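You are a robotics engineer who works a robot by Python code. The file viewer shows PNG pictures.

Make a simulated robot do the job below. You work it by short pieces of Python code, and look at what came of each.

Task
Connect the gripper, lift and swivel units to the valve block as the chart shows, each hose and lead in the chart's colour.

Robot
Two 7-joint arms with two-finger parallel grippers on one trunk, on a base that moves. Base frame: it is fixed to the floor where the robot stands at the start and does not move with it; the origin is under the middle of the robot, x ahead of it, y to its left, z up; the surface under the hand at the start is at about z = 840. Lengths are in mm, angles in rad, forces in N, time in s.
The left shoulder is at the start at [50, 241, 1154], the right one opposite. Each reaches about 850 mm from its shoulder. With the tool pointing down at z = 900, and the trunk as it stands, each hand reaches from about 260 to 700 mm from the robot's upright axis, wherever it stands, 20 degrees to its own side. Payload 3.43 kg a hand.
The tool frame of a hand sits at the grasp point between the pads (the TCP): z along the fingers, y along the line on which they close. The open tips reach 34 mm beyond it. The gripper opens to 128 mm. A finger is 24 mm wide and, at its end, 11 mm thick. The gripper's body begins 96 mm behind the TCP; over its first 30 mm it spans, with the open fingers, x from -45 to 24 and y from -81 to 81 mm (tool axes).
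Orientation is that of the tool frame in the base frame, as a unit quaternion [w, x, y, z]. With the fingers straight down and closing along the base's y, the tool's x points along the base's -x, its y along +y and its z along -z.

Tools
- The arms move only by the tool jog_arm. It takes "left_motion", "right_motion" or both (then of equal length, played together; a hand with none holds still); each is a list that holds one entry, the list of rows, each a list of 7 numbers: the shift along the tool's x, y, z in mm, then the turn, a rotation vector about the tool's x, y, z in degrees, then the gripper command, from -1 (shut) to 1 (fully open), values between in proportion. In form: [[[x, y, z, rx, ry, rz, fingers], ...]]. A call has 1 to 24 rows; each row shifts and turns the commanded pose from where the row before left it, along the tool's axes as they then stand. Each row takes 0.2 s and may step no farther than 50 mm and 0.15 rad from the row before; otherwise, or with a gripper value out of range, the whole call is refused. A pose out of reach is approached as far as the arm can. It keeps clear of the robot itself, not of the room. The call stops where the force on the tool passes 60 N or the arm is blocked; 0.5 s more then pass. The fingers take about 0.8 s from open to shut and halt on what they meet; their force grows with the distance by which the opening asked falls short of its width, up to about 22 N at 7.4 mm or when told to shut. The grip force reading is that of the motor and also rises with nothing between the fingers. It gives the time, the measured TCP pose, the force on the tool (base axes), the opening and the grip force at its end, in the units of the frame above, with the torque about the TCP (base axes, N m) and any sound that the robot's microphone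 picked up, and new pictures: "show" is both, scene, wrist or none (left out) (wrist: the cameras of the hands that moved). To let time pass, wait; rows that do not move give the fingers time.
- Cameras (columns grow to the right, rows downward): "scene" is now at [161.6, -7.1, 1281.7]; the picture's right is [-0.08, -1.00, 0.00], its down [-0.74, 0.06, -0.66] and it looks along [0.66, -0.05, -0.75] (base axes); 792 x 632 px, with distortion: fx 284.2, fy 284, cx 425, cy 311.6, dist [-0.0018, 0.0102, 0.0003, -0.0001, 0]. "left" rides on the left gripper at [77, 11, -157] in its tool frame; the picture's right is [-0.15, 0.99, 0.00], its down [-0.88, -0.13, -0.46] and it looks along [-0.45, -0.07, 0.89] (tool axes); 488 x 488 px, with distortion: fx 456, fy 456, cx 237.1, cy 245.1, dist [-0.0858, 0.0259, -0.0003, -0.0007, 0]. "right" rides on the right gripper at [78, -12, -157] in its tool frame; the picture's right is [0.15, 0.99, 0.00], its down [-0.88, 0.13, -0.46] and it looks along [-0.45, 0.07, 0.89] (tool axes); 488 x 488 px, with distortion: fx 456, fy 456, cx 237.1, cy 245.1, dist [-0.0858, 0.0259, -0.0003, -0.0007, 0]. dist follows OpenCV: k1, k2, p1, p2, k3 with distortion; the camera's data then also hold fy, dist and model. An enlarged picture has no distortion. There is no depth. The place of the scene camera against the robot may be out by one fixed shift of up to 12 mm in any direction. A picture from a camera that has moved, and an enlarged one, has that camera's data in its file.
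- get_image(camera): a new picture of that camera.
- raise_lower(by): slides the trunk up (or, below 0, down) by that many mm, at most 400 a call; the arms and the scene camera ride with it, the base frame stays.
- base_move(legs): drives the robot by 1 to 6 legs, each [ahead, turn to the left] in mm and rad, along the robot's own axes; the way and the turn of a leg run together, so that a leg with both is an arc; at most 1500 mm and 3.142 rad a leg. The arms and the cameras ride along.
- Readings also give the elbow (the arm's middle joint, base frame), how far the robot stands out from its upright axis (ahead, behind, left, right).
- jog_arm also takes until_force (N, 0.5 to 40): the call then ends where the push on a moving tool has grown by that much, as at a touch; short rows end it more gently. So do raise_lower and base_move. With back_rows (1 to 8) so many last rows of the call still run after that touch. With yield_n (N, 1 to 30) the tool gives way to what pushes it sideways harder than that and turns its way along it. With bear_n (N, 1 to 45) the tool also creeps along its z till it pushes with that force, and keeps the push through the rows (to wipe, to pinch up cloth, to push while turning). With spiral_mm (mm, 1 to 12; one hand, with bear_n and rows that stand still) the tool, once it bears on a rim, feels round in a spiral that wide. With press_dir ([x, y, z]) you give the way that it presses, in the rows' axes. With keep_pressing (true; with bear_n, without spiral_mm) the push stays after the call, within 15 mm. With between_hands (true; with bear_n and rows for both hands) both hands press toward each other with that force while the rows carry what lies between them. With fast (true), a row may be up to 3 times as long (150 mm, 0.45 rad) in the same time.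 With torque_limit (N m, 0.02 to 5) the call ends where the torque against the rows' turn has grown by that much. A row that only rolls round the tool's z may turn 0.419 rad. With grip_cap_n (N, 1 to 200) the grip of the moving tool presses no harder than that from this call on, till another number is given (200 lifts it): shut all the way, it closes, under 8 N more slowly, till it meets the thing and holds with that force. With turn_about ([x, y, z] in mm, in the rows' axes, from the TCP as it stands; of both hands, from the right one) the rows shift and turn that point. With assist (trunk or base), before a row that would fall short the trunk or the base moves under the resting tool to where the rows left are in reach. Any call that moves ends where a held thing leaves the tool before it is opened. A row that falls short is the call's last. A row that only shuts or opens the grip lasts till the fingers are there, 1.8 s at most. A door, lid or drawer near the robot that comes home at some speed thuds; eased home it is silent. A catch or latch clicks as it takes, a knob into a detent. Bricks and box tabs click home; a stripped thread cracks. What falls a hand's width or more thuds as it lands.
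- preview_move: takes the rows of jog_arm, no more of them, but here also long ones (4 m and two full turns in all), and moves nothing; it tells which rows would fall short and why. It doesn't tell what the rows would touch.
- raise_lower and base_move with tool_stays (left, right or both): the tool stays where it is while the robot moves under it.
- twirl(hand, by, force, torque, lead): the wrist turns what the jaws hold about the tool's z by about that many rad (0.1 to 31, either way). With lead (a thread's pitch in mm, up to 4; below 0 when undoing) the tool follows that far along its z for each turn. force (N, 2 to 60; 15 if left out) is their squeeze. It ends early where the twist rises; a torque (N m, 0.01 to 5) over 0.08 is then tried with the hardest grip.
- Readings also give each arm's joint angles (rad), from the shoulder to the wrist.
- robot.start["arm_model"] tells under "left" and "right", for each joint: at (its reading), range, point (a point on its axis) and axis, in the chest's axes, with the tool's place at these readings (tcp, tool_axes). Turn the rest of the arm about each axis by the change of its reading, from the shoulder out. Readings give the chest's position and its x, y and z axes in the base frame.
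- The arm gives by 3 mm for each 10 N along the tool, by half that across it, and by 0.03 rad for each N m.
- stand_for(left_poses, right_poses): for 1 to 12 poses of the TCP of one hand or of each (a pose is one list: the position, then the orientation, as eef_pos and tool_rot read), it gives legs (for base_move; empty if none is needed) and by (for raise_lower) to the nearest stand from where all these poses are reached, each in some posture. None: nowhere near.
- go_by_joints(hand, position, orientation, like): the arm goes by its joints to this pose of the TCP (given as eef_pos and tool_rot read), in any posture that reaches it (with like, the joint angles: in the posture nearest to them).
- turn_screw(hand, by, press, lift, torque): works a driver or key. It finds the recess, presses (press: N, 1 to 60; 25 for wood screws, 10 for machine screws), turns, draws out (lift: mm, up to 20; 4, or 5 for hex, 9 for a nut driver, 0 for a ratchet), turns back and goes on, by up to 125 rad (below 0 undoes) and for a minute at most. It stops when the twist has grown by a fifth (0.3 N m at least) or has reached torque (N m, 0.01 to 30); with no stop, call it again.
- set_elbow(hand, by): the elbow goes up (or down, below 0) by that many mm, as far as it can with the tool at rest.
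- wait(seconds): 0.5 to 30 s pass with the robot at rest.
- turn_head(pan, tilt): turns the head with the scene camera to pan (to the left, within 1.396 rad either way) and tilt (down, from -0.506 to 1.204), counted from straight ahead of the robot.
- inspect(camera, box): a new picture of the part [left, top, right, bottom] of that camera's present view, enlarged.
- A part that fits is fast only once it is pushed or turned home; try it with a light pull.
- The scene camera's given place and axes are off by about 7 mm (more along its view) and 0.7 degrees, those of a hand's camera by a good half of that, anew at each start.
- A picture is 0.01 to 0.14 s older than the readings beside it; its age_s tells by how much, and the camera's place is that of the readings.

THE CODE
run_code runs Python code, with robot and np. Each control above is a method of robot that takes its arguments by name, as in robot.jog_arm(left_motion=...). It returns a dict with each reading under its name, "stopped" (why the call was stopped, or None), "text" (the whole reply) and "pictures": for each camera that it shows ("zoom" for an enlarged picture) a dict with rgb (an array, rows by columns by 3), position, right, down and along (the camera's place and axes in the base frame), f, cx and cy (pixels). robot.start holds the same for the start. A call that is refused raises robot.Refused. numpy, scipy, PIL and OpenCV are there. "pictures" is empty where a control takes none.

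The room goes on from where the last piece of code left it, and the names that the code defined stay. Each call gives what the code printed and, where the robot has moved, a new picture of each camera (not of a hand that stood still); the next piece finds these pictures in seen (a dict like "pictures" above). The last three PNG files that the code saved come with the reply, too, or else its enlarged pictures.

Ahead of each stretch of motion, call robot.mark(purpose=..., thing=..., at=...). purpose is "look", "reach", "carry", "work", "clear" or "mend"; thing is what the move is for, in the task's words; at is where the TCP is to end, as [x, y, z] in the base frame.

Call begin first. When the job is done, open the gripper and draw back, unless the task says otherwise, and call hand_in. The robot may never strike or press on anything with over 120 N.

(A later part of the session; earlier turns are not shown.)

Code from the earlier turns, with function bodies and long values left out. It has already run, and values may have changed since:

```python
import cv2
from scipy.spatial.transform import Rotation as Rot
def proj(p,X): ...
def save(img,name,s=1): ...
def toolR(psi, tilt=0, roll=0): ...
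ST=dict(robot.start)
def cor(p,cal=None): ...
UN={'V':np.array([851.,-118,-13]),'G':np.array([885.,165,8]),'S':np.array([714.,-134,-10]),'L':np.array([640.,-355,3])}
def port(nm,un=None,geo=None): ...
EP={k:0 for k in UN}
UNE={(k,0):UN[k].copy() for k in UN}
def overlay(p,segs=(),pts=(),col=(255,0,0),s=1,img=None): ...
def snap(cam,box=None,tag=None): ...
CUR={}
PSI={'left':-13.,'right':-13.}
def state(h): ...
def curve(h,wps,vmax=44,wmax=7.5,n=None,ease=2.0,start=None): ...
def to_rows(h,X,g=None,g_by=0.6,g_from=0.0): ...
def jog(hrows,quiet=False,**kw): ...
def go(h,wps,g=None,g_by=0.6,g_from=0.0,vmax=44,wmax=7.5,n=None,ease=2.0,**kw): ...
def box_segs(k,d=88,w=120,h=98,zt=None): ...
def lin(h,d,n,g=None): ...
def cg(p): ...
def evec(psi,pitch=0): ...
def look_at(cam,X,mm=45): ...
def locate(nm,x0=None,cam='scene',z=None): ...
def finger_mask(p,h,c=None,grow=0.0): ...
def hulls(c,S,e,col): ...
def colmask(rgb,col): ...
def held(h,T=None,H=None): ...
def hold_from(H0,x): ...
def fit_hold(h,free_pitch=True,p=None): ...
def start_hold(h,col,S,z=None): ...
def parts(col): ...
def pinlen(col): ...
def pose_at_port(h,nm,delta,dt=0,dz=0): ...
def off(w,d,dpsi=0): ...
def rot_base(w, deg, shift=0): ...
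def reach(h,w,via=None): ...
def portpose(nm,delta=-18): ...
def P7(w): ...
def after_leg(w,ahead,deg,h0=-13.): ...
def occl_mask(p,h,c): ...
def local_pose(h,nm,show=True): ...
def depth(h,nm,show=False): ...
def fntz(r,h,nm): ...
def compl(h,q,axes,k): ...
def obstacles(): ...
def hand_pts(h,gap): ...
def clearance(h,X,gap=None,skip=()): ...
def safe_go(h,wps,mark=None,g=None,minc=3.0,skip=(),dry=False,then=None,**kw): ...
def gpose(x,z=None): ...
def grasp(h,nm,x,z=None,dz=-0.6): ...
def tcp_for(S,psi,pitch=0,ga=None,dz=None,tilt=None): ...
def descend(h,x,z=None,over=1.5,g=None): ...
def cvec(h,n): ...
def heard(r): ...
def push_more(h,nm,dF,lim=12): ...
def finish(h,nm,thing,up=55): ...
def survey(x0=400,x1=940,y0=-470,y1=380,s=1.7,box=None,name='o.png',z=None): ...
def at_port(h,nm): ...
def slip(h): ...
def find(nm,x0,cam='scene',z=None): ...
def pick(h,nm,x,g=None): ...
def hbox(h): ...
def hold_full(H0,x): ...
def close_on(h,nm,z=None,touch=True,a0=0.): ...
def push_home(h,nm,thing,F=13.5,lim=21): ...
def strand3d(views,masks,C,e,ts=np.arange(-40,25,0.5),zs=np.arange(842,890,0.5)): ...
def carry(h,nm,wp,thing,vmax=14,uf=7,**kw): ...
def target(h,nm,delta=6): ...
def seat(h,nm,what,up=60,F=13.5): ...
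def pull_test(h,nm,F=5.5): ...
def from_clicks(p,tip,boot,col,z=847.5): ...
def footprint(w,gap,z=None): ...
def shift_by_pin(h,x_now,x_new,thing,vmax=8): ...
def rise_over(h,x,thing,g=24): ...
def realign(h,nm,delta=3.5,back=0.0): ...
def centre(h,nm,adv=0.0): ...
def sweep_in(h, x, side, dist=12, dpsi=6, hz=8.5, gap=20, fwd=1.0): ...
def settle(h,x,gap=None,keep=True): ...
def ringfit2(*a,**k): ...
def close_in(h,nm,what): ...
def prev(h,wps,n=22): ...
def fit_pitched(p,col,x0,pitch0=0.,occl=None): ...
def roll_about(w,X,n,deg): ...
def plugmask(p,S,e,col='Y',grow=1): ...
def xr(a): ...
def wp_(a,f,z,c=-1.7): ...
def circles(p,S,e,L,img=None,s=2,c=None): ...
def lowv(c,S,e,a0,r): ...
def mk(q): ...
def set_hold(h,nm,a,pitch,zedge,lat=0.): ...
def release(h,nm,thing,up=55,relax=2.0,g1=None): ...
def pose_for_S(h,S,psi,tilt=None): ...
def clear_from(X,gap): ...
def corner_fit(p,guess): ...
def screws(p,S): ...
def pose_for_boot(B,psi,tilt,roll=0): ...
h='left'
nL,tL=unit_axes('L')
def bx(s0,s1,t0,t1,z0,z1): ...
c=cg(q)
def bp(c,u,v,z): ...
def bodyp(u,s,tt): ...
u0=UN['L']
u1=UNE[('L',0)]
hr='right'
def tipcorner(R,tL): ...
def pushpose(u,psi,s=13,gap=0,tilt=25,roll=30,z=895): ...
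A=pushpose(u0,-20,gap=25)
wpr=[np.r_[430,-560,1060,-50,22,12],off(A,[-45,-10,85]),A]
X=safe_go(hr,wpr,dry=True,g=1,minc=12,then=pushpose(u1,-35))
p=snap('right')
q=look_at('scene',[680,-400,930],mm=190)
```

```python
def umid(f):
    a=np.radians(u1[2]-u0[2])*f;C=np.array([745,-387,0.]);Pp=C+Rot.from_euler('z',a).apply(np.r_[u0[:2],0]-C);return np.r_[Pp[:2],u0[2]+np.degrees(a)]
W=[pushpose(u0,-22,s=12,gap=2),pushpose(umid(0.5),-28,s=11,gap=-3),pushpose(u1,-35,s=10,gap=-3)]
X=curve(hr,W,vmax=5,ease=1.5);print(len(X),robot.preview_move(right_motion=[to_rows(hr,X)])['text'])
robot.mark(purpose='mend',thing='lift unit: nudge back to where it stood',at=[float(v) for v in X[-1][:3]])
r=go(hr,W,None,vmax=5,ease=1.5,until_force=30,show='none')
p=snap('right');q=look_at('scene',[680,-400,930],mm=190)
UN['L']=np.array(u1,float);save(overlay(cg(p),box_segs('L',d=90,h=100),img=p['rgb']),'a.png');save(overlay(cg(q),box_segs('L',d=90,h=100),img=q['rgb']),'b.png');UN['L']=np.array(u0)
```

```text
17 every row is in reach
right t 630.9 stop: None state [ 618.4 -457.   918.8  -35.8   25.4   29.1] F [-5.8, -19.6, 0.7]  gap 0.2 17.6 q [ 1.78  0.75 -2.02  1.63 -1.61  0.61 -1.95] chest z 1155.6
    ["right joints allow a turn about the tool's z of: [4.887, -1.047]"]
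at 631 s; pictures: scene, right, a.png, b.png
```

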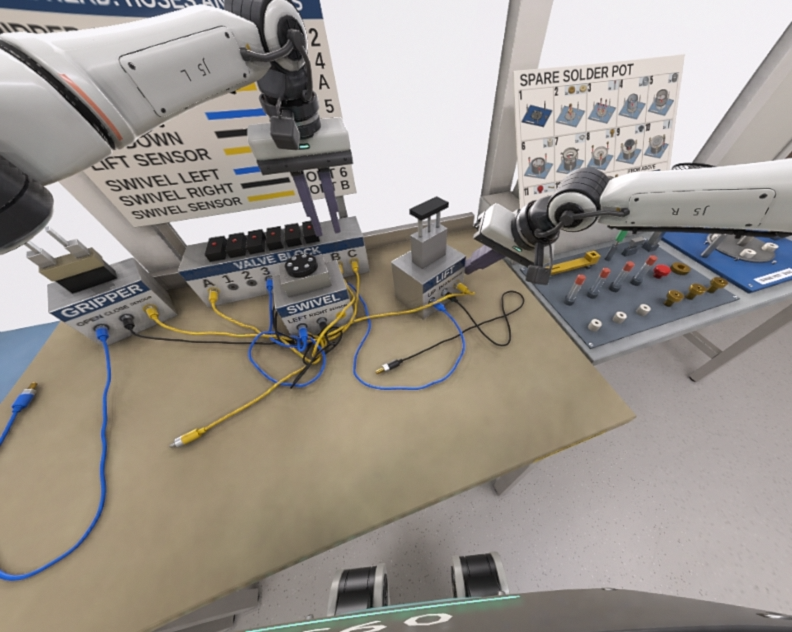

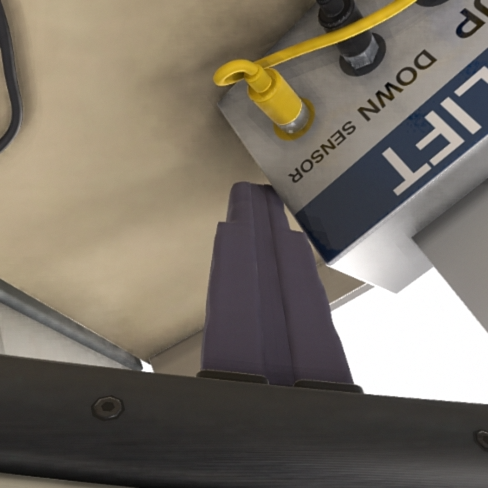

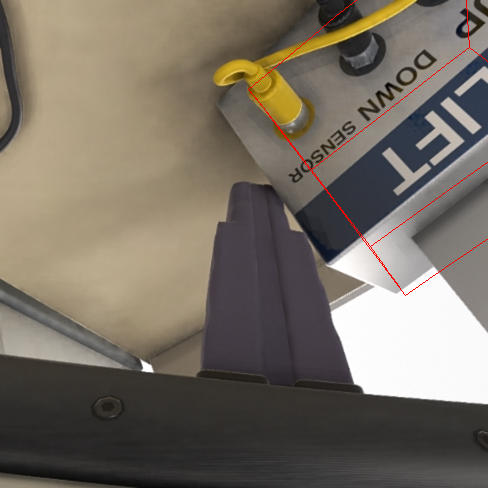

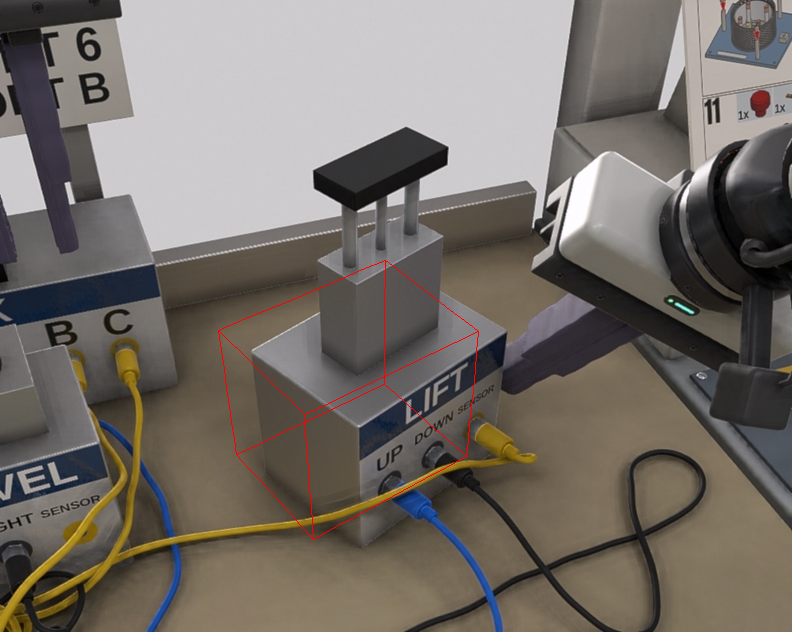

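```python
from scipy.optimize import least_squares
cq,cp=cg(q),cg(p)
obsS=[((90,60,940.5),(252,353)),((0,60,940.5),(359,428)),((0,-60,940.5),(503,331)),((0,60,840.5),(361,546))]
obsR=[((0,-60,840.5),(217,107)),((0,-60,940.5),(328,264)),((90,-60,940.5),(397,292))]
def resid(u,obs,c): return np.concatenate([proj(c,bodyp(u,b[0],b[1])+[0,0,b[2]])-np.array(uv) for b,uv in obs])
for nm,f in [('scene',lambda u:resid(u,obsS,cq)),('right',lambda u:resid(u,obsR,cp)),('both',lambda u:np.r_[resid(u,obsS,cq),resid(u,obsR,cp)])]:
    s=least_squares(f,u1);print(nm,s.x.round(1),bodyp(s.x,45,0).round(1),f(s.x).round(1))
print(u1,bodyp(u1,45,0))
R=CUR[hr][1];print(CUR[hr][0]+R@np.array([12,11.5,34]))
```

```text
scene [ 613.6 -381.    11.6] [ 657.7 -371.9    0. ] [-4.6 -2.5  0.  -0.8  4.6 -3.9  0.1  5.1]
right [ 613.5 -380.9   11.6] [ 657.5 -371.8    0. ] [-1.1 -3.5  1.1  3.6  2.4  3.2]
both [ 613.6 -380.9   11.6] [ 657.6 -371.9    0. ] [-4.6 -2.4 -0.  -0.7  4.6 -3.8  0.   5.2 -1.1 -3.4  1.1  3.6  2.3  3.3]
[ 628.325 -363.312    2.889] [ 673.268 -361.044    0.   ]
[ 637.505 -436.95   893.089]
at 631 s; pictures: none, as the robot has not moved
```

```python
print(X[-1].round(1),state(hr).round(1),r['text'][:600])
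W=[off(state(hr),[1.5,17,0])]
X2=curve(hr,W,vmax=5,ease=1.5);print(robot.preview_move(right_motion=[to_rows(hr,X2)])['text'])
```

```text
[ 622.3 -440.6  920.3  -35.    25.    30. ] [ 618.4 -457.   918.8  -35.8   25.4   29.1] time: 630.9
left_eef_pos: [778.6, -225.2, 1022.0]
left_tool_rot: [0.07, 0.12, 0.99, -0.005]
left_force: [-0.2, -0.8, 0.8]
left_moment: [0.0, -0.02, 0.0]
left_finger_gap: 21.0
left_grasp_force: 0.0
left_joint angles: [1.749, 0.159, -1.571, 0.763, -1.58, 1.628, -2.29]
left_elbow: [599.0, 36.5, 1209.4]
right_eef_pos: [618.4, -457.3, 918.7]
right_tool_rot: [0.278, 0.343, 0.882, 0.168]
right_force: [-5.8, -19.6, 0.7]
right_moment: [-0.25, 0.0, -0.1]
right_finger_gap: 0.2
right_grasp_force: 17.6
right_joint angles: [1.777, 0.75, -2.018, 1.634, -1.609, 0.614, -1.953]
right_elbow: [198.3, -553.7, 1197
every row is in reach
at 631 s; pictures: scene
```

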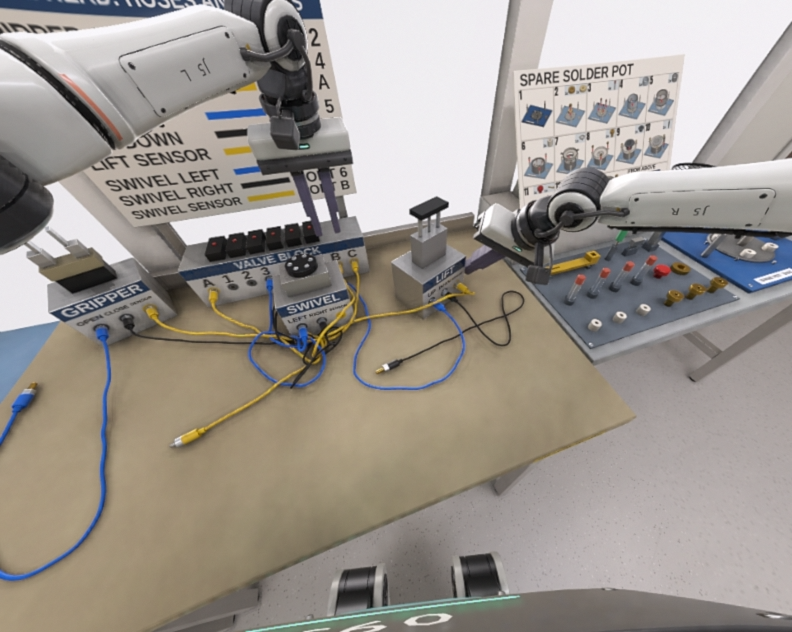

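```python
robot.mark(purpose='mend',thing='lift unit: nudge back to where it stood',at=[float(v) for v in X2[-1][:3]])
r=jog({hr:lin(hr,[2,16,0],4)},until_force=15,show='none')
p=snap('right');q=look_at('scene',[680,-400,930],mm=190)
UN['L']=np.array(u1,float);save(overlay(cg(p),box_segs('L',d=90,h=100),img=p['rgb']),'a.png');save(overlay(cg(q),box_segs('L',d=90,h=100),img=q['rgb']),'b.png');UN['L']=np.array(u0)
```

```text
right t 631.9 stop: stopped in row 3 (right hand): the force on the tool changed by as much as was asked; the commanded pose now lies on the row's line, as far along as the tool got state [ 619.1 -452.3  919.9  -35.4   25.3   29.1] F [0.0, 0.3, -0.7]  gap 0.2 17.2 q [ 1.77  0.75 -2.01  1.64 -1.6   0.61 -1.96] chest z 1154.1
    ["right joints allow a turn about the tool's z of: [5.236, -0.873]", "stopped in row 3 (right hand): the force on the tool changed by as much as was asked; the commanded pose now lies on the row's line, as far along as the tool got"]
at 632 s; pictures: scene, right, a.png, b.png
```

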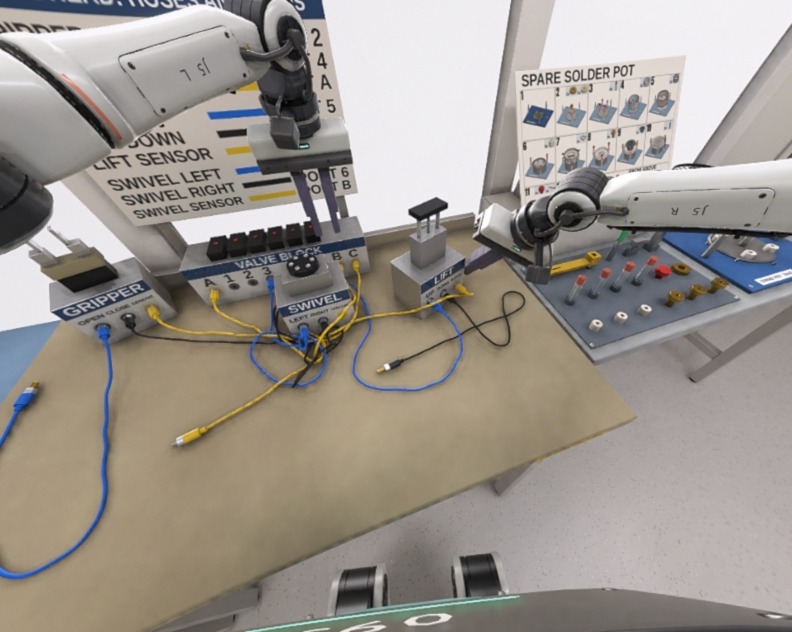

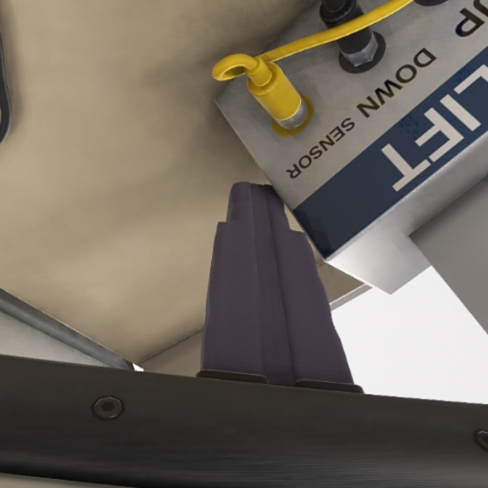

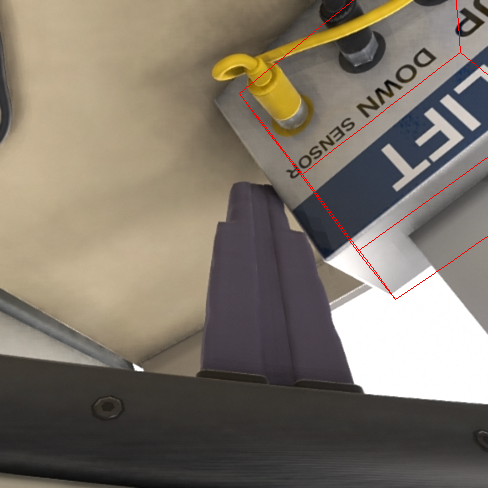

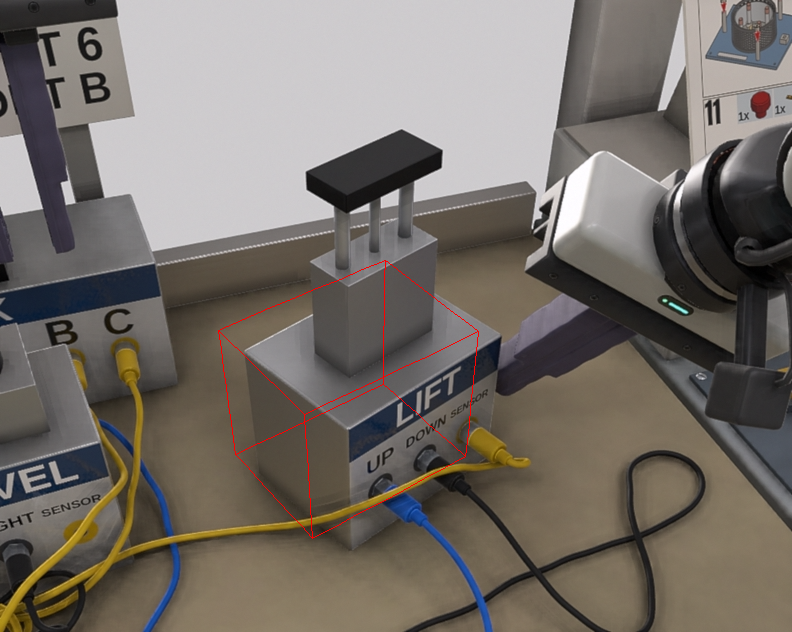

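```python
cq,cp=cg(q),cg(p)
obsS=[((90,60,940.5),(245,350)),((0,60,940.5),(349,430)),((0,-60,940.5),(501,336)),((0,60,840.5),(353,549))]
obsR=[((0,-60,840.5),(215,100)),((0,-60,940.5),(326,259)),((90,-60,940.5),(391,294))]
s=least_squares(lambda u:np.r_[resid(u,obsS,cq),resid(u,obsR,cp)],u1);print(s.x,bodyp(s.x,45,0)-bodyp(u1,45,0))
UN['L']=s.x.copy();UNE[('L',2)]=s.x.copy();EP['L']=2
sr=state(hr);sl=state(h)
WR=[off(sr,[-5,-35,25]),np.r_[520,-520,1040,-45,22,15],np.r_[330,-570,1065,-65,20,0]]
WL=[off(sl,[-40,10,14]),np.r_[678,-186,1036,0,8,0]]
N=11
XR=curve(hr,WR,n=N);XL=curve(h,WL,n=N)
print(clearance(hr,XR,28),clearance(h,XL,25))
rr=to_rows(hr,XR,28,0.9,0.3);rl=to_rows(h,XL,25)
t_=robot.preview_move(left_motion=[rl],right_motion=[rr])['text'];print(t_)
if t_.count('every row')>=1 and 'short' not in t_:
    robot.mark(purpose='clear',thing='lift unit (right hand draws back; left hand heads for the swivel sensor lead)',at=[float(v) for v in XR[-1][:3]])
    PSI[h]=XL[-1][3];PSI[hr]=XR[-1][3]
    r=jog({h:rl,hr:rr},show='none')
    pL=snap('left');qS=look_at('scene',[650,-165,880],mm=75);save(cv2.resize(pL['rgb'],(976,976),interpolation=cv2.INTER_CUBIC),'a.png');save(qS['rgb'],'b.png')
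```

```text
[ 612.949 -375.466    9.629] [-15.953  -6.896   0.   ]
{'L': (-4.3, 1), 'Lup': (27.0, 1), 'plugLS': (27.9, 1)} {'Sdisc': (9.5, 4), 'Sup': (22.8, 4)}
every row is in reach
left t 634.6 stop: None state [ 677.1 -186.4 1035.8    0.     8.    -0.2] F [0.2, 0.0, 0.3]  gap 25.5 0.1 q [ 1.79  0.39 -1.54  1.42 -1.52  1.7  -1.62] chest z 1156.6
    ["left joints allow a turn about the tool's z of: [1.222, -4.538]", "right joints allow a turn about the tool's z of: [4.712, -1.047]"]
right t 634.6 stop: None state [ 330.4 -576.6 1062.8  -64.3   19.5    0.8] F [-0.1, 0.3, 0.3]  gap 27.7 0.1 q [ 2.4   1.33 -2.04  2.09 -1.58  1.69 -1.82] chest z 1156.6
    ["left joints allow a turn about the tool's z of: [1.222, -4.538]", "right joints allow a turn about the tool's z of: [4.712, -1.047]"]
at 635 s; pictures: scene, right, left, a.png, b.png
```

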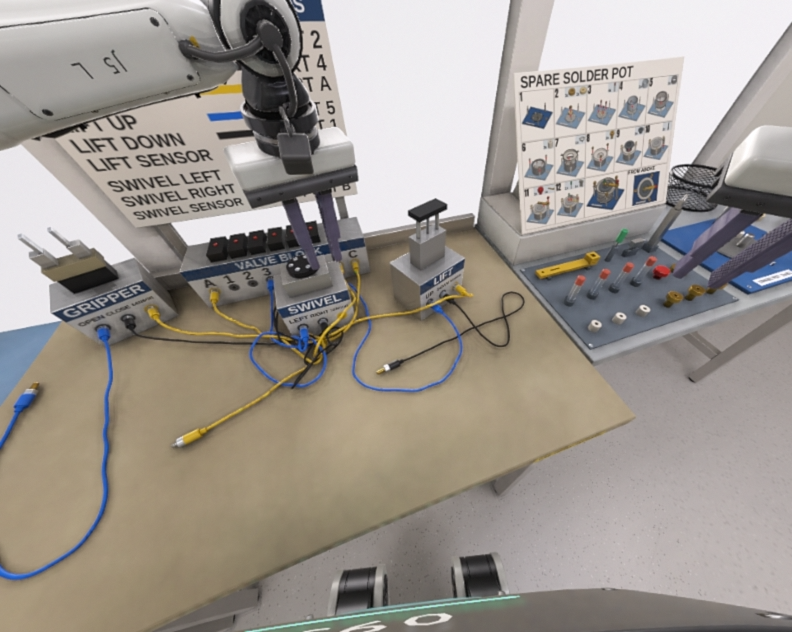

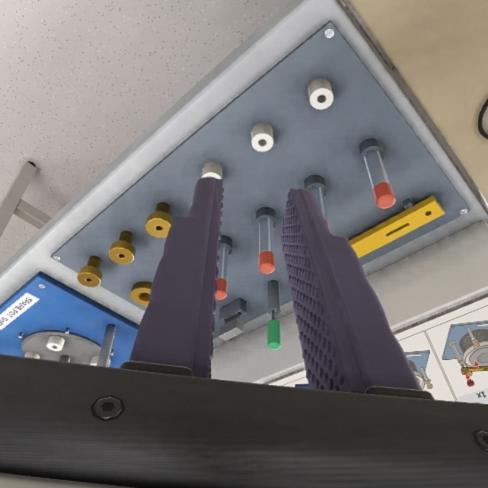

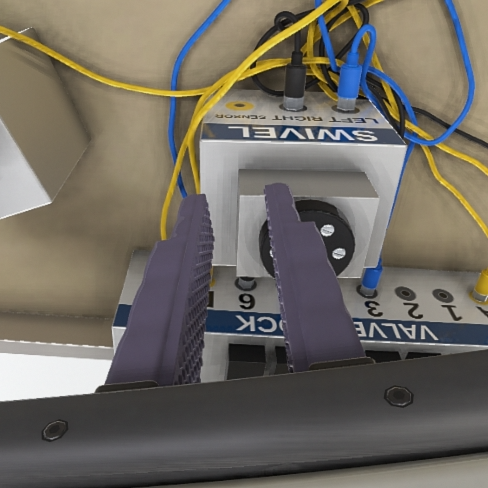

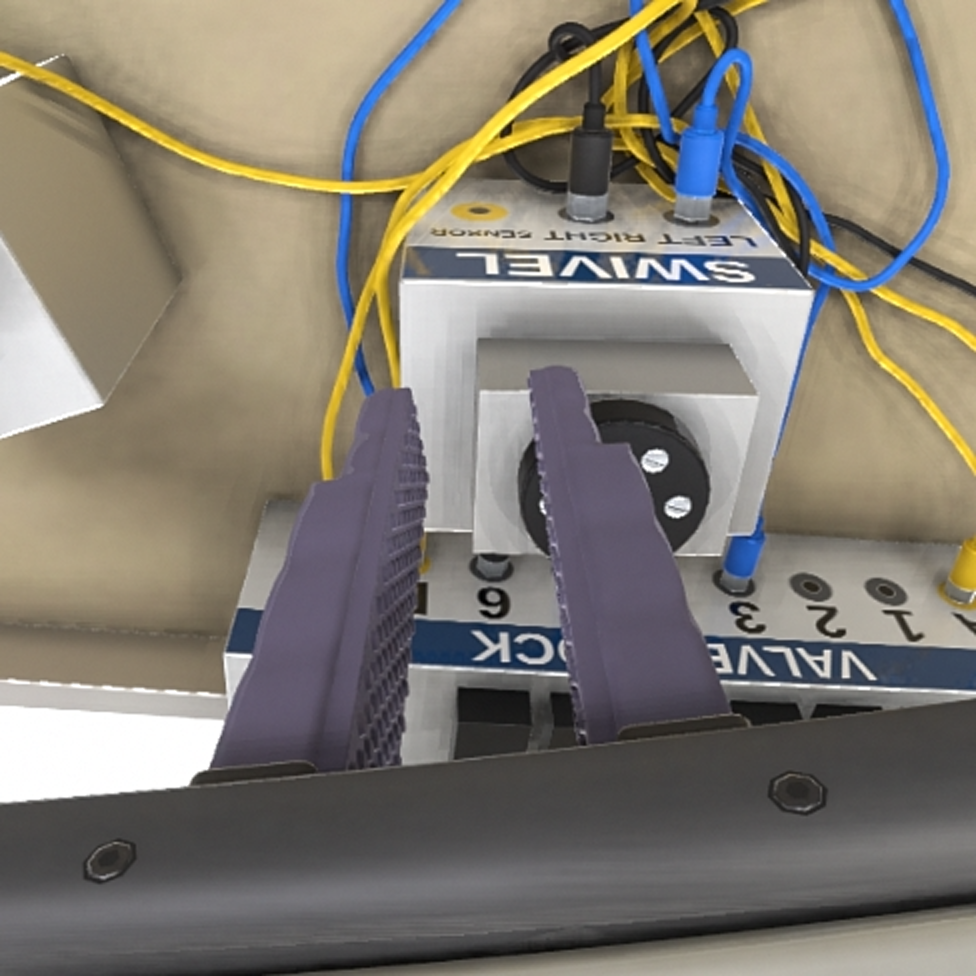

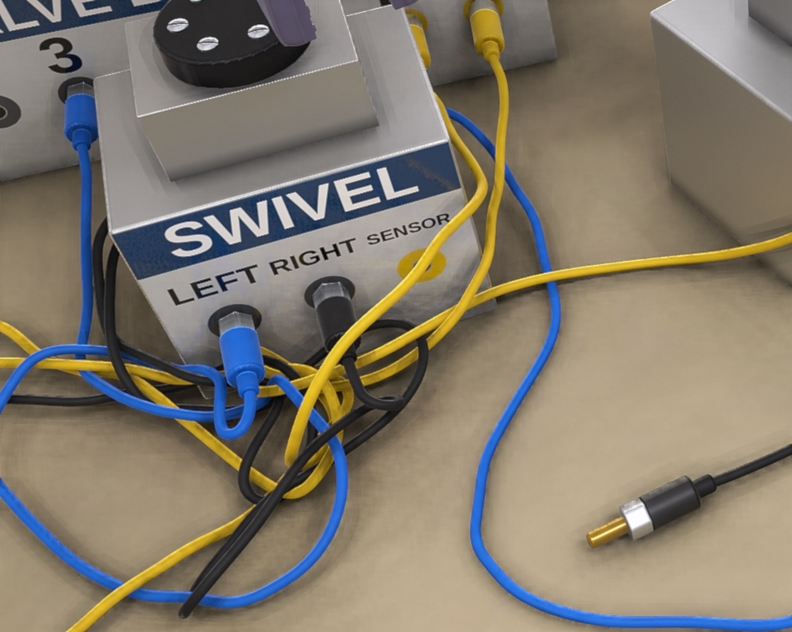

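```python
def ray(c,uv):
    uv=np.array(uv,float)
    if 'dist' in c and c['dist'] is not None:
        K=np.array([[c['f'],0,c['cx']],[0,c.get('fy',c['f']),c['cy']],[0,0,1]]);x=cv2.undistortPoints(uv.reshape(1,1,2),K,np.array(c['dist'],float)).ravel()
    else: x=(uv-[c['cx'],c['cy']])/c['f']
    d=c['along']+c['right']*x[0]+c['down']*x[1];return d/np.linalg.norm(d)
def tri_curve(c1,pts1,c2,pts2,zs=np.arange(841,960,0.5)):
    pts2=np.array(pts2,float);D=np.concatenate([np.linspace(pts2[i],pts2[i+1],30) for i in range(len(pts2)-1)]);out=[]
    for uv in pts1:
        d=ray(c1,uv);P=c1['position']+np.outer((zs-c1['position'][2])/d[2],d);w=proj(c2,P)
        e=np.linalg.norm(w[:,None]-D[None],axis=2).min(1);i=e.argmin();out.append(np.r_[P[i],e[i]])
    return np.array(out)
cS,cL=cg(qS),cg(pL)
Pb=tri_curve(cS,[(483,182),(475,205),(452,225),(430,255),(405,287),(375,312),(345,342),(320,378),(302,415)],cL,(np.array([(378,275),(392,240),(420,200),(465,155),(510,112),(560,78),(620,42),(665,5)])+0.5)/2-0.5)
XS,nS=port('SS');tS=np.array([-nS[1],nS[0],0])
for P_ in Pb: print(P_.round(1),'n,t,z rel SS',np.round([(P_[:3]-XS)@nS,(P_[:3]-XS)@tS,P_[2]-XS[2]],1))
print('check SS',proj(cS,XS),(proj(cL,XS)+.5)*2-.5)
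P3=tri_curve(cS,[(600,268),(540,280),(490,295),(450,315),(410,337),(370,357)],cL,(np.array([(150,138),(250,177),(340,187),(410,183),(470,152),(540,128),(600,120)])+0.5)/2-0.5)
for P_ in P3: print('Y3',P_.round(1),'n,t,z rel SS',np.round([(P_[:3]-XS)@nS,(P_[:3]-XS)@tS,P_[2]-XS[2]],1))
```

```text
[ 680.6 -216.5  899.     0. ] n,t,z rel SS [ 16.7 -34.8  19.9]
[ 668.1 -208.2  901.5    0.2] n,t,z rel SS [  2.8 -29.1  22.4]
[ 652.8 -194.4  912.     0.3] n,t,z rel SS [-14.9 -18.6  32.9]
[ 643.6 -181.8  911.5    0.4] n,t,z rel SS [-26.3  -8.   32.4]
[ 634.1 -168.3  911.5    0.3] n,t,z rel SS [-38.4   3.4  32.4]
[ 627.5 -154.9  913.     0.1] n,t,z rel SS [-47.4  15.2  33.9]
[ 622.2 -141.5  911.     0.5] n,t,z rel SS [-55.2  27.4  31.9]
[ 617.1 -129.   905.     0.3] n,t,z rel SS [-62.7  38.6  25.9]
[ 615.4 -118.5  893.     3.4] n,t,z rel SS [-66.4  48.6  13.9]
check SS [414.718 268.741] [487.85  206.625]
Y3 [ 662.1 -251.4  842.5    0.4] n,t,z rel SS [  5.3 -72.7 -36.6]
Y3 [ 666.6 -225.8  846.5    0.3] n,t,z rel SS [  4.8 -46.7 -32.6]
Y3 [ 666.2 -203.7  851.5    0.2] n,t,z rel SS [  0.1 -25.1 -27.6]
Y3 [ 657.5 -184.2  860.5    0.3] n,t,z rel SS [-12.3  -7.7 -18.6]
Y3 [ 653.1 -166.2  863.5    0.6] n,t,z rel SS [-20.1   9.1 -15.6]
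Y3 [ 651.4 -149.4  864.5    0.3] n,t,z rel SS [-25.   25.3 -14.6]
at 635 s; pictures: none, as the robot has not moved
```

```python
x=find('Y2a',[597,108,97],'scene');print(x)
```

```text
Y2a scene [597.3 105.9  89.8] -726
(array([597.297, 105.852,  89.753]), array([[[173, 156, 130],
        [173, 155, 129],
        [172, 155, 128],
        ...,
        [170, 152, 127],
        [171, 153, 127],
        [171, 153, 127]],

       [[174, 156, 130],
        [172, 155, 129],
        [172, 155, 128],
        ...,
        [171, 153, 127],
        [170, 152, 126],
        [171, 153, 127]],

       [[172, 155, 128],
        [171, 155, 128],
        [171, 154, 127],
        ...,
        [172, 154, 128],
        [171, 154, 127],
        [171, 154, 126]],

       ...,

       [[171, 154, 127],
        [171, 154, 126],
        [172, 153, 126],
        ...,
        [177, 159, 130],
        [176, 158, 129],
        [176, 159, 130]],

       [[171, 154, 127],
        [171, 154, 127],
        [172, 153, 128],
        ...,
        [176, 158, 129],
        [176, 159, 129],
        [176, 158, 129]],

       [[170, 153, 126],
        [170, 153, 127],
        [171, 154, 127],
        ...,
        [176, 159, 129],
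        [176, 158, 129],
        [176, 158, 130]]], shape=(260, 260, 3), dtype=uint8))
at 635 s; pictures: 1794_zoom.png
```

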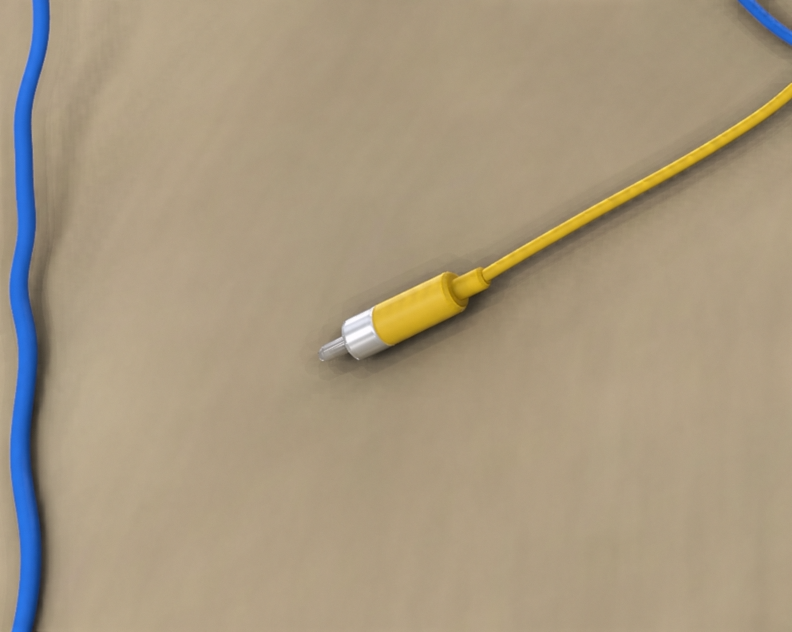

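```python
x=x[0];G=gpose(x);print(G)
wp=[np.r_[610,-90,1045,30,8,0],off(G,[0,0,110]),off(G,[0,0,28])]
safe_go(h,wp,('reach','swivel sensor lead (yellow), free plug',G),g=25,minc=12)
x,im=find('Y2a',x,'left');save(im,'a.png')
```

```text
[597.205  84.355 875.909  89.753   8.      0.   ]
14 rows; every row is in reach ; clearance {'Sdisc': (17.1, 1)}
left t 638.0 stop: None state [596.9  84.1 904.9  89.4   8.3   0.2] F [0.4, 0.3, 0.3]  gap 25.5 0.1 q [ 1.65  1.22 -1.72  2.23 -1.6   1.64 -0.07] chest z 1154.7
    ["left joints allow a turn about the tool's z of: [2.793, -2.967]"]
Y2a left [600.1 105.6  88.6] -330
at 638 s; pictures: scene, left, a.png
```

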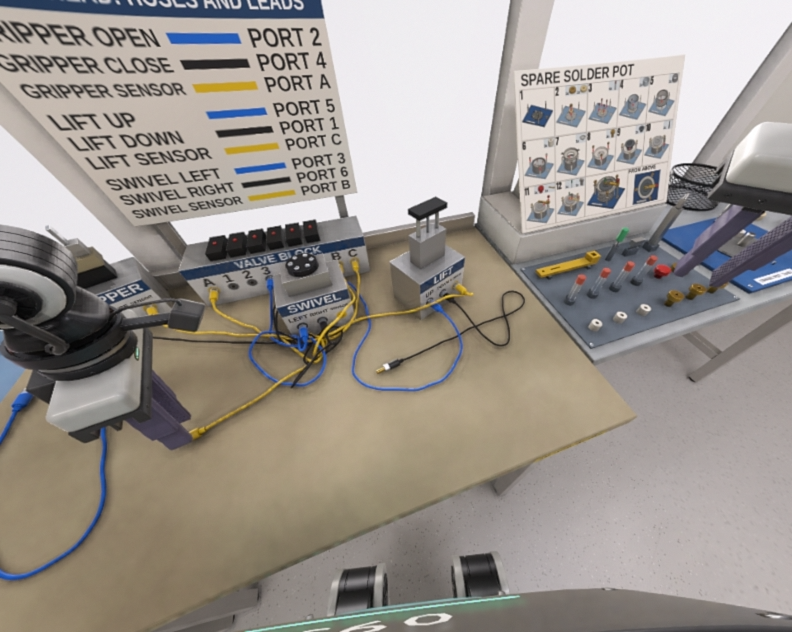

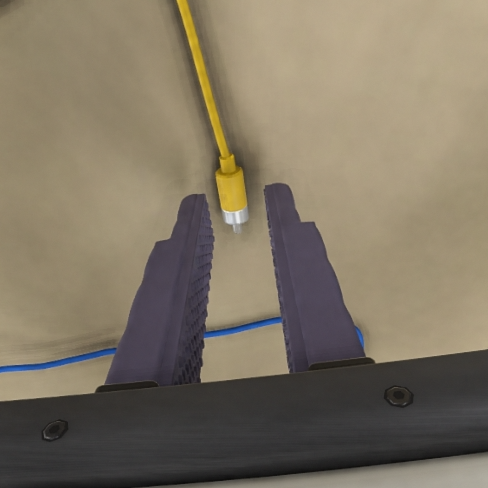

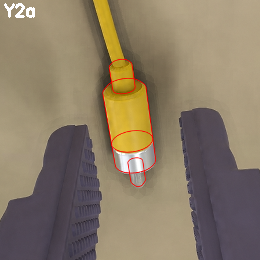

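```python
im=pick(h,'Y2a',x);save(im,'a.png')
T,n,st=target(h,'SS');t=np.array([-n[1],n[0],0]);print(T,st)
wp=[off(st,[2,-8,50]),np.r_[606,20,1000,65,8,0],np.r_[595,-90,1015,20,8,0],off(T,-n*85+[0,0,65]),off(T,-n*72+[0,0,12]),off(T,-n*50+[0,0,7])]
X=safe_go(h,wp,dry=True,vmax=20,minc=12,then=off(T,n*18));print(X.round(0))
```

```text
left t 639.8 stop: None state [601.6  84.6 875.6  88.9   8.   -0.2] F [-1.0, 0.2, -0.2] [-0.13, -0.34, 0.1] gap 25.4 0.1 q [ 1.59  1.21 -1.77  2.22 -1.69  1.56 -0.08] chest z 1156.9
    ["left joints allow a turn about the tool's z of: [2.793, -2.967]"]
 off [ 2.   0.5  1.2  0.3  0.  -0.2]
left t 640.5 stop: None state [601.3  84.6 875.5  88.9   8.1  -0.2] F [0.9, 1.9, 5.6] [0.6, 2.24, 5.7] gap 25.2 0.1 q [ 1.59  1.21 -1.77  2.22 -1.69  1.56 -0.08] chest z 1157.0
    ["left joints allow a turn about the tool's z of: [2.793, -2.967]"]
left t 641.3 stop: None state [600.   84.2 875.4  88.8   8.2  -0.2] F [0.0, 0.4, 5.9] [-0.47, 1.24, 5.06] gap 12.5 21.7 q [ 1.59  1.21 -1.77  2.22 -1.69  1.56 -0.08] chest z 1156.9
    ["left joints allow a turn about the tool's z of: [2.793, -2.967]"]
hold S [-17.5  -0.1  31.3] x [ 0.21 -0.11  0.  ]
[ 634.964 -171.818  910.713  -11.239    8.16     0.   ] [599.95   84.166 875.382  88.847   8.16   -0.166]
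22 rows; every row is in reach ; clearance {}
[[ 600.   82.  885.   89.    8.   -0.]
 [ 601.   78.  904.   88.    8.   -0.]
 [ 602.   71.  922.   86.    8.   -0.]
 [ 603.   63.  939.   83.    8.   -0.]
 [ 604.   53.  956.   79.    8.   -0.]
 [ 604.   41.  971.   74.    8.   -0.]
 [ 604.   27.  984.   68.    8.   -0.]
 [ 604.   11.  994.   61.    8.   -0.]
 [ 603.   -7. 1001.   54.    8.   -0.]
 [ 602.  -24. 1006.   47.    8.   -0.]
 [ 600.  -42. 1008.   40.    8.    0.]
 [ 597.  -59. 1010.   32.    8.    0.]
 [ 593.  -76. 1009.   25.    8.    0.]
 [ 588.  -93. 1007.   18.    8.    0.]
 [ 581. -109. 1002.   11.    8.    0.]
 [ 572. -124.  994.    4.    8.    0.]
 [ 564. -138.  984.   -3.    8.    0.]
 [ 558. -150.  970.   -8.    8.    0.]
 [ 557. -156.  952.  -11.    8.    0.]
 [ 564. -158.  934.  -11.    8.    0.]
 [ 577. -160.  921.  -11.    8.    0.]
 [ 586. -162.  918.  -11.    8.    0.]]
at 641 s; pictures: scene, left, a.png
```

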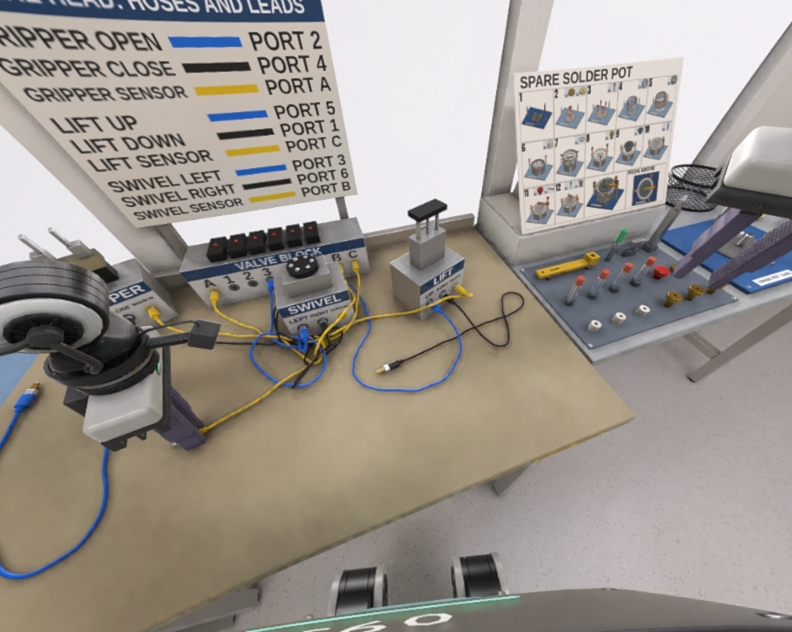

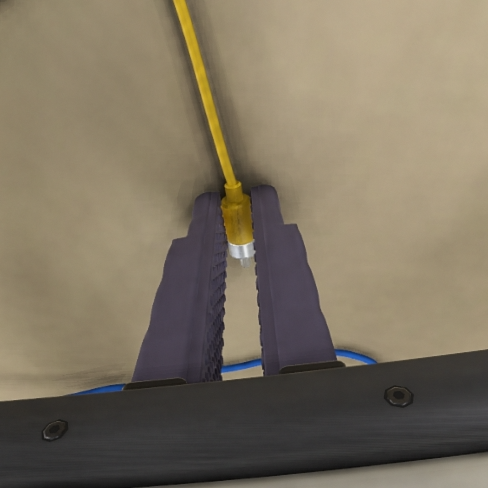

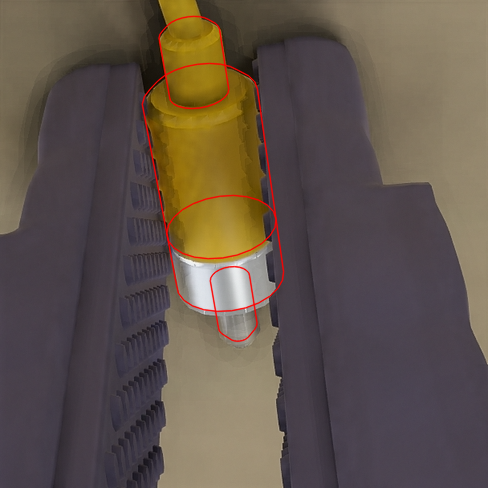

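```python
wp=[off(st,[2,-16,40]),np.r_[606,0,975,62,8,0],np.r_[597,-95,995,18,8,0],off(T,-n*80+[0,0,60]),off(T,-n*72+[0,0,14]),off(T,-n*52+[0,0,6])]
r=safe_go(h,wp,('carry','swivel sensor lead (yellow) to the swivel SENSOR port'),vmax=20,minc=12,then=off(T,n*18),until_force=10)
p,s=slip(h);print(s);save(p['rgb'],'a.png')
q=look_at('scene',[620,-150,880],mm=110);save(q['rgb'],'b.png')
```

```text
20 rows; every row is in reach ; clearance {}
left t 656.0 stop: None state [ 584.5 -161.9  916.9  -11.1    8.2   -0.1] F [-0.1, -0.6, 0.1]  gap 12.5 22.5 q [ 1.62  0.49 -1.65  1.88 -1.69  1.52 -1.45] chest z 1157.1
    ["left joints allow a turn about the tool's z of: [1.571, -4.538]"]
[(-0.33, 0.67, 0.75), (1.33, -0.22, 0.73)]
at 656 s; pictures: scene, left, a.png, b.png
```

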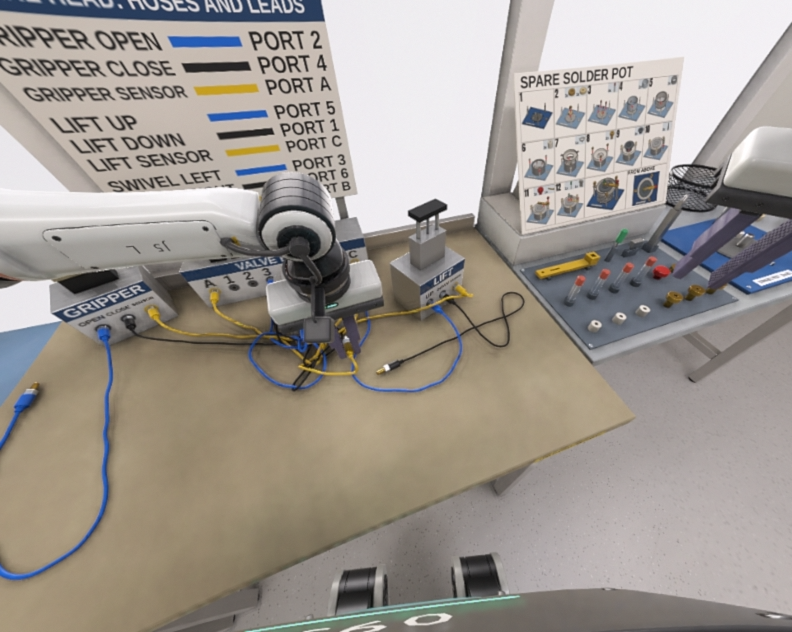

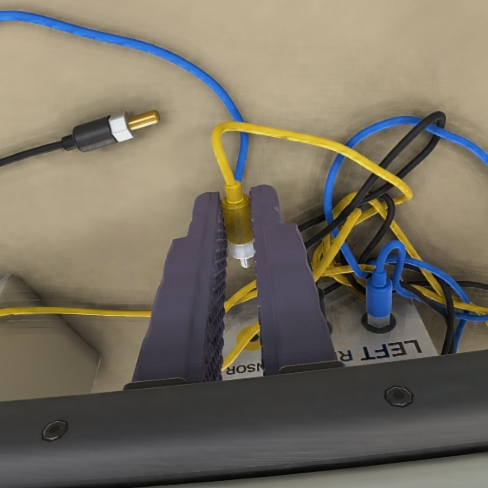

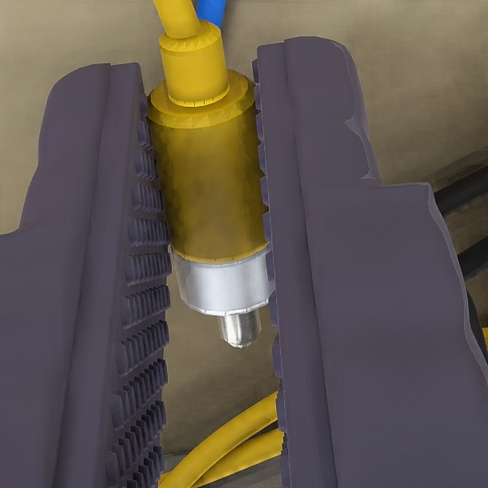

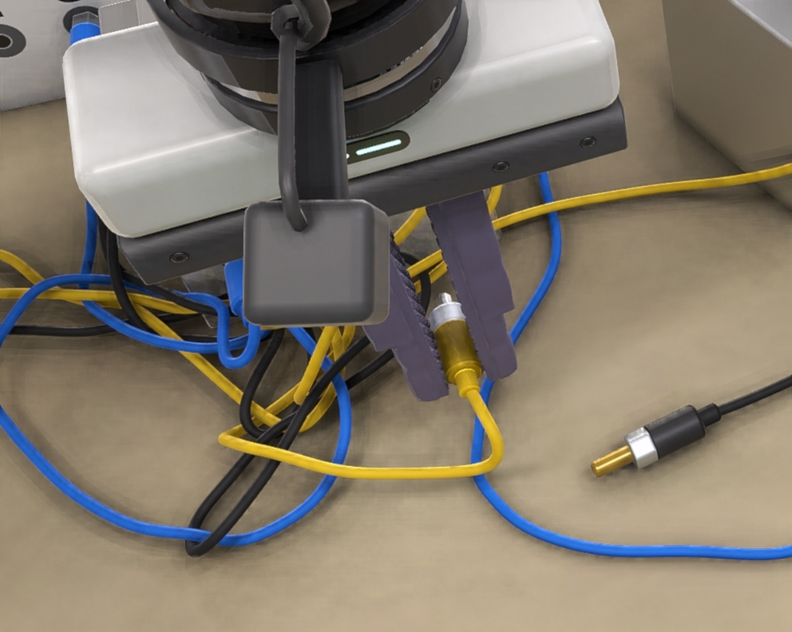

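```python
T,n,st=target(h,'SS');print(T)
r=carry(h,'SS',[off(T,-n*22+[0,0,2]),T],'swivel sensor lead (yellow) to the swivel SENSOR port',vmax=6,uf=7)
print(r['stopped'],ST['left_force'])
q=look_at('scene',[620,-150,880],mm=110);save(q['rgb'],'b.png')
```

```text
[ 634.964 -171.818  908.393  -11.239    8.16     0.   ]
10 rows; every row is in reach ; clearance {'S': (6.0, 10), 'plugSR': (10.9, 10)}
left t 658.6 stop: None state [ 635.7 -171.7  906.1  -11.1    8.2   -0.1] F [-0.7, -0.6, -1.0]  gap 12.5 22.1 q [ 1.59  0.48 -1.66  1.7  -1.7   1.49 -1.62] chest z 1157.1
    ["left joints allow a turn about the tool's z of: [1.396, -4.712]"]
rings [] corr ntz [0. 0. 0.] cost 0.0 
 tip-port (n,t,z) [-5.3   0.3  -1.44] axis t,z deg [0.14 0.07]
 slip [(-0.33, 0.67, 0.69), (0.89, -0.22, 0.78)] err [-4.3   0.3  -2.24]
None [-0.7, -0.6, -1.0]
at 659 s; pictures: scene, left, a.png, b.png
```

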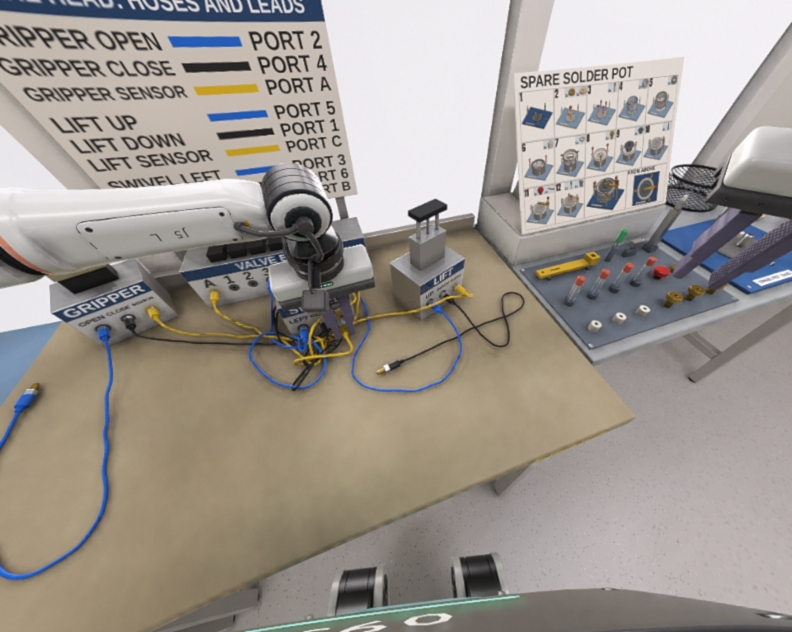

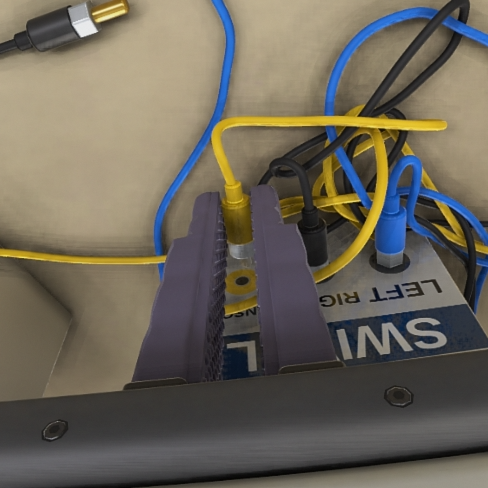

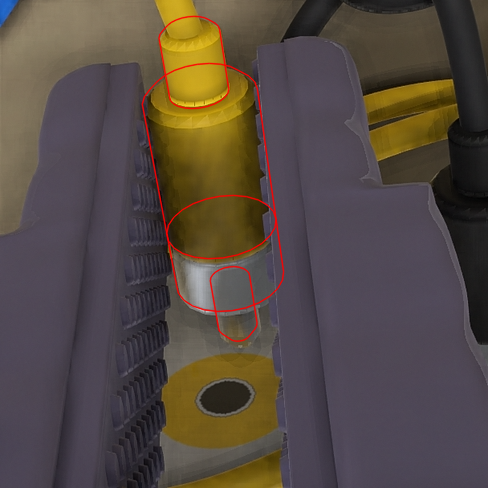

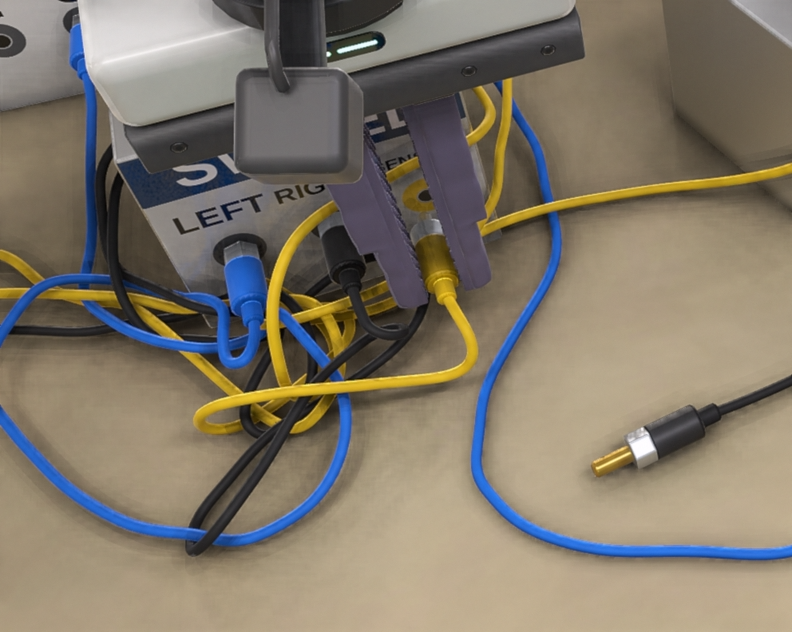

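```python
pz,s=slip(h);cz=cor(pz)
im=cv2.resize(pz['rgb'][320:470,150:300],(750,750),interpolation=cv2.INTER_CUBIC);save(im,'a.png')
im2=cv2.resize(pL['rgb'][75:135,210:380],None,fx=6,fy=6,interpolation=cv2.INTER_CUBIC);save(im2,'b.png')
def tri(obs):
    A=np.zeros((3,3));b=np.zeros(3)
    for c,uv in obs:
        d=ray(c,uv);M=np.eye(3)-np.outer(d,d);A+=M;b+=M@c['position']
    return np.linalg.solve(A,b)
XS,nS=port('SS');tS=np.array([-nS[1],nS[0],0])
def rel(P): return np.round([(P-XS)@nS,(P-XS)@tS,P[2]-XS[2]],2)
def onz(c,uv,z): d=ray(c,uv);return c['position']+d*(z-c['position'][2])/d[2]
print('now, at z',rel(onz(cz,(226.5,397),XS[2])),'pred',proj(cz,XS))
print('above',rel(onz(cor(pL),(239.7,105.2),XS[2])),'scene',rel(onz(cS,(421.5,266),XS[2])))
print(rel(tri([(cz,(226.5,397)),(cor(pL),(239.7,105.2))])))
print('SL above',rel(onz(cor(pL),(347.7,107.7),XS[2])),'SR',rel(onz(cor(pL),(294.3,106.7),XS[2])))
```

```text
now, at z [ 3.72 -2.54  0.  ] pred [242.077 372.9  ]
above [ 1.59 -2.58  0.  ] scene [ 0.43 -2.77  0.  ]
[ 0.42 -2.47  3.87]
SL above [-0.84 70.8   0.  ] SR [ 0.64 34.3   0.  ]
at 659 s; pictures: a.png, b.png
```

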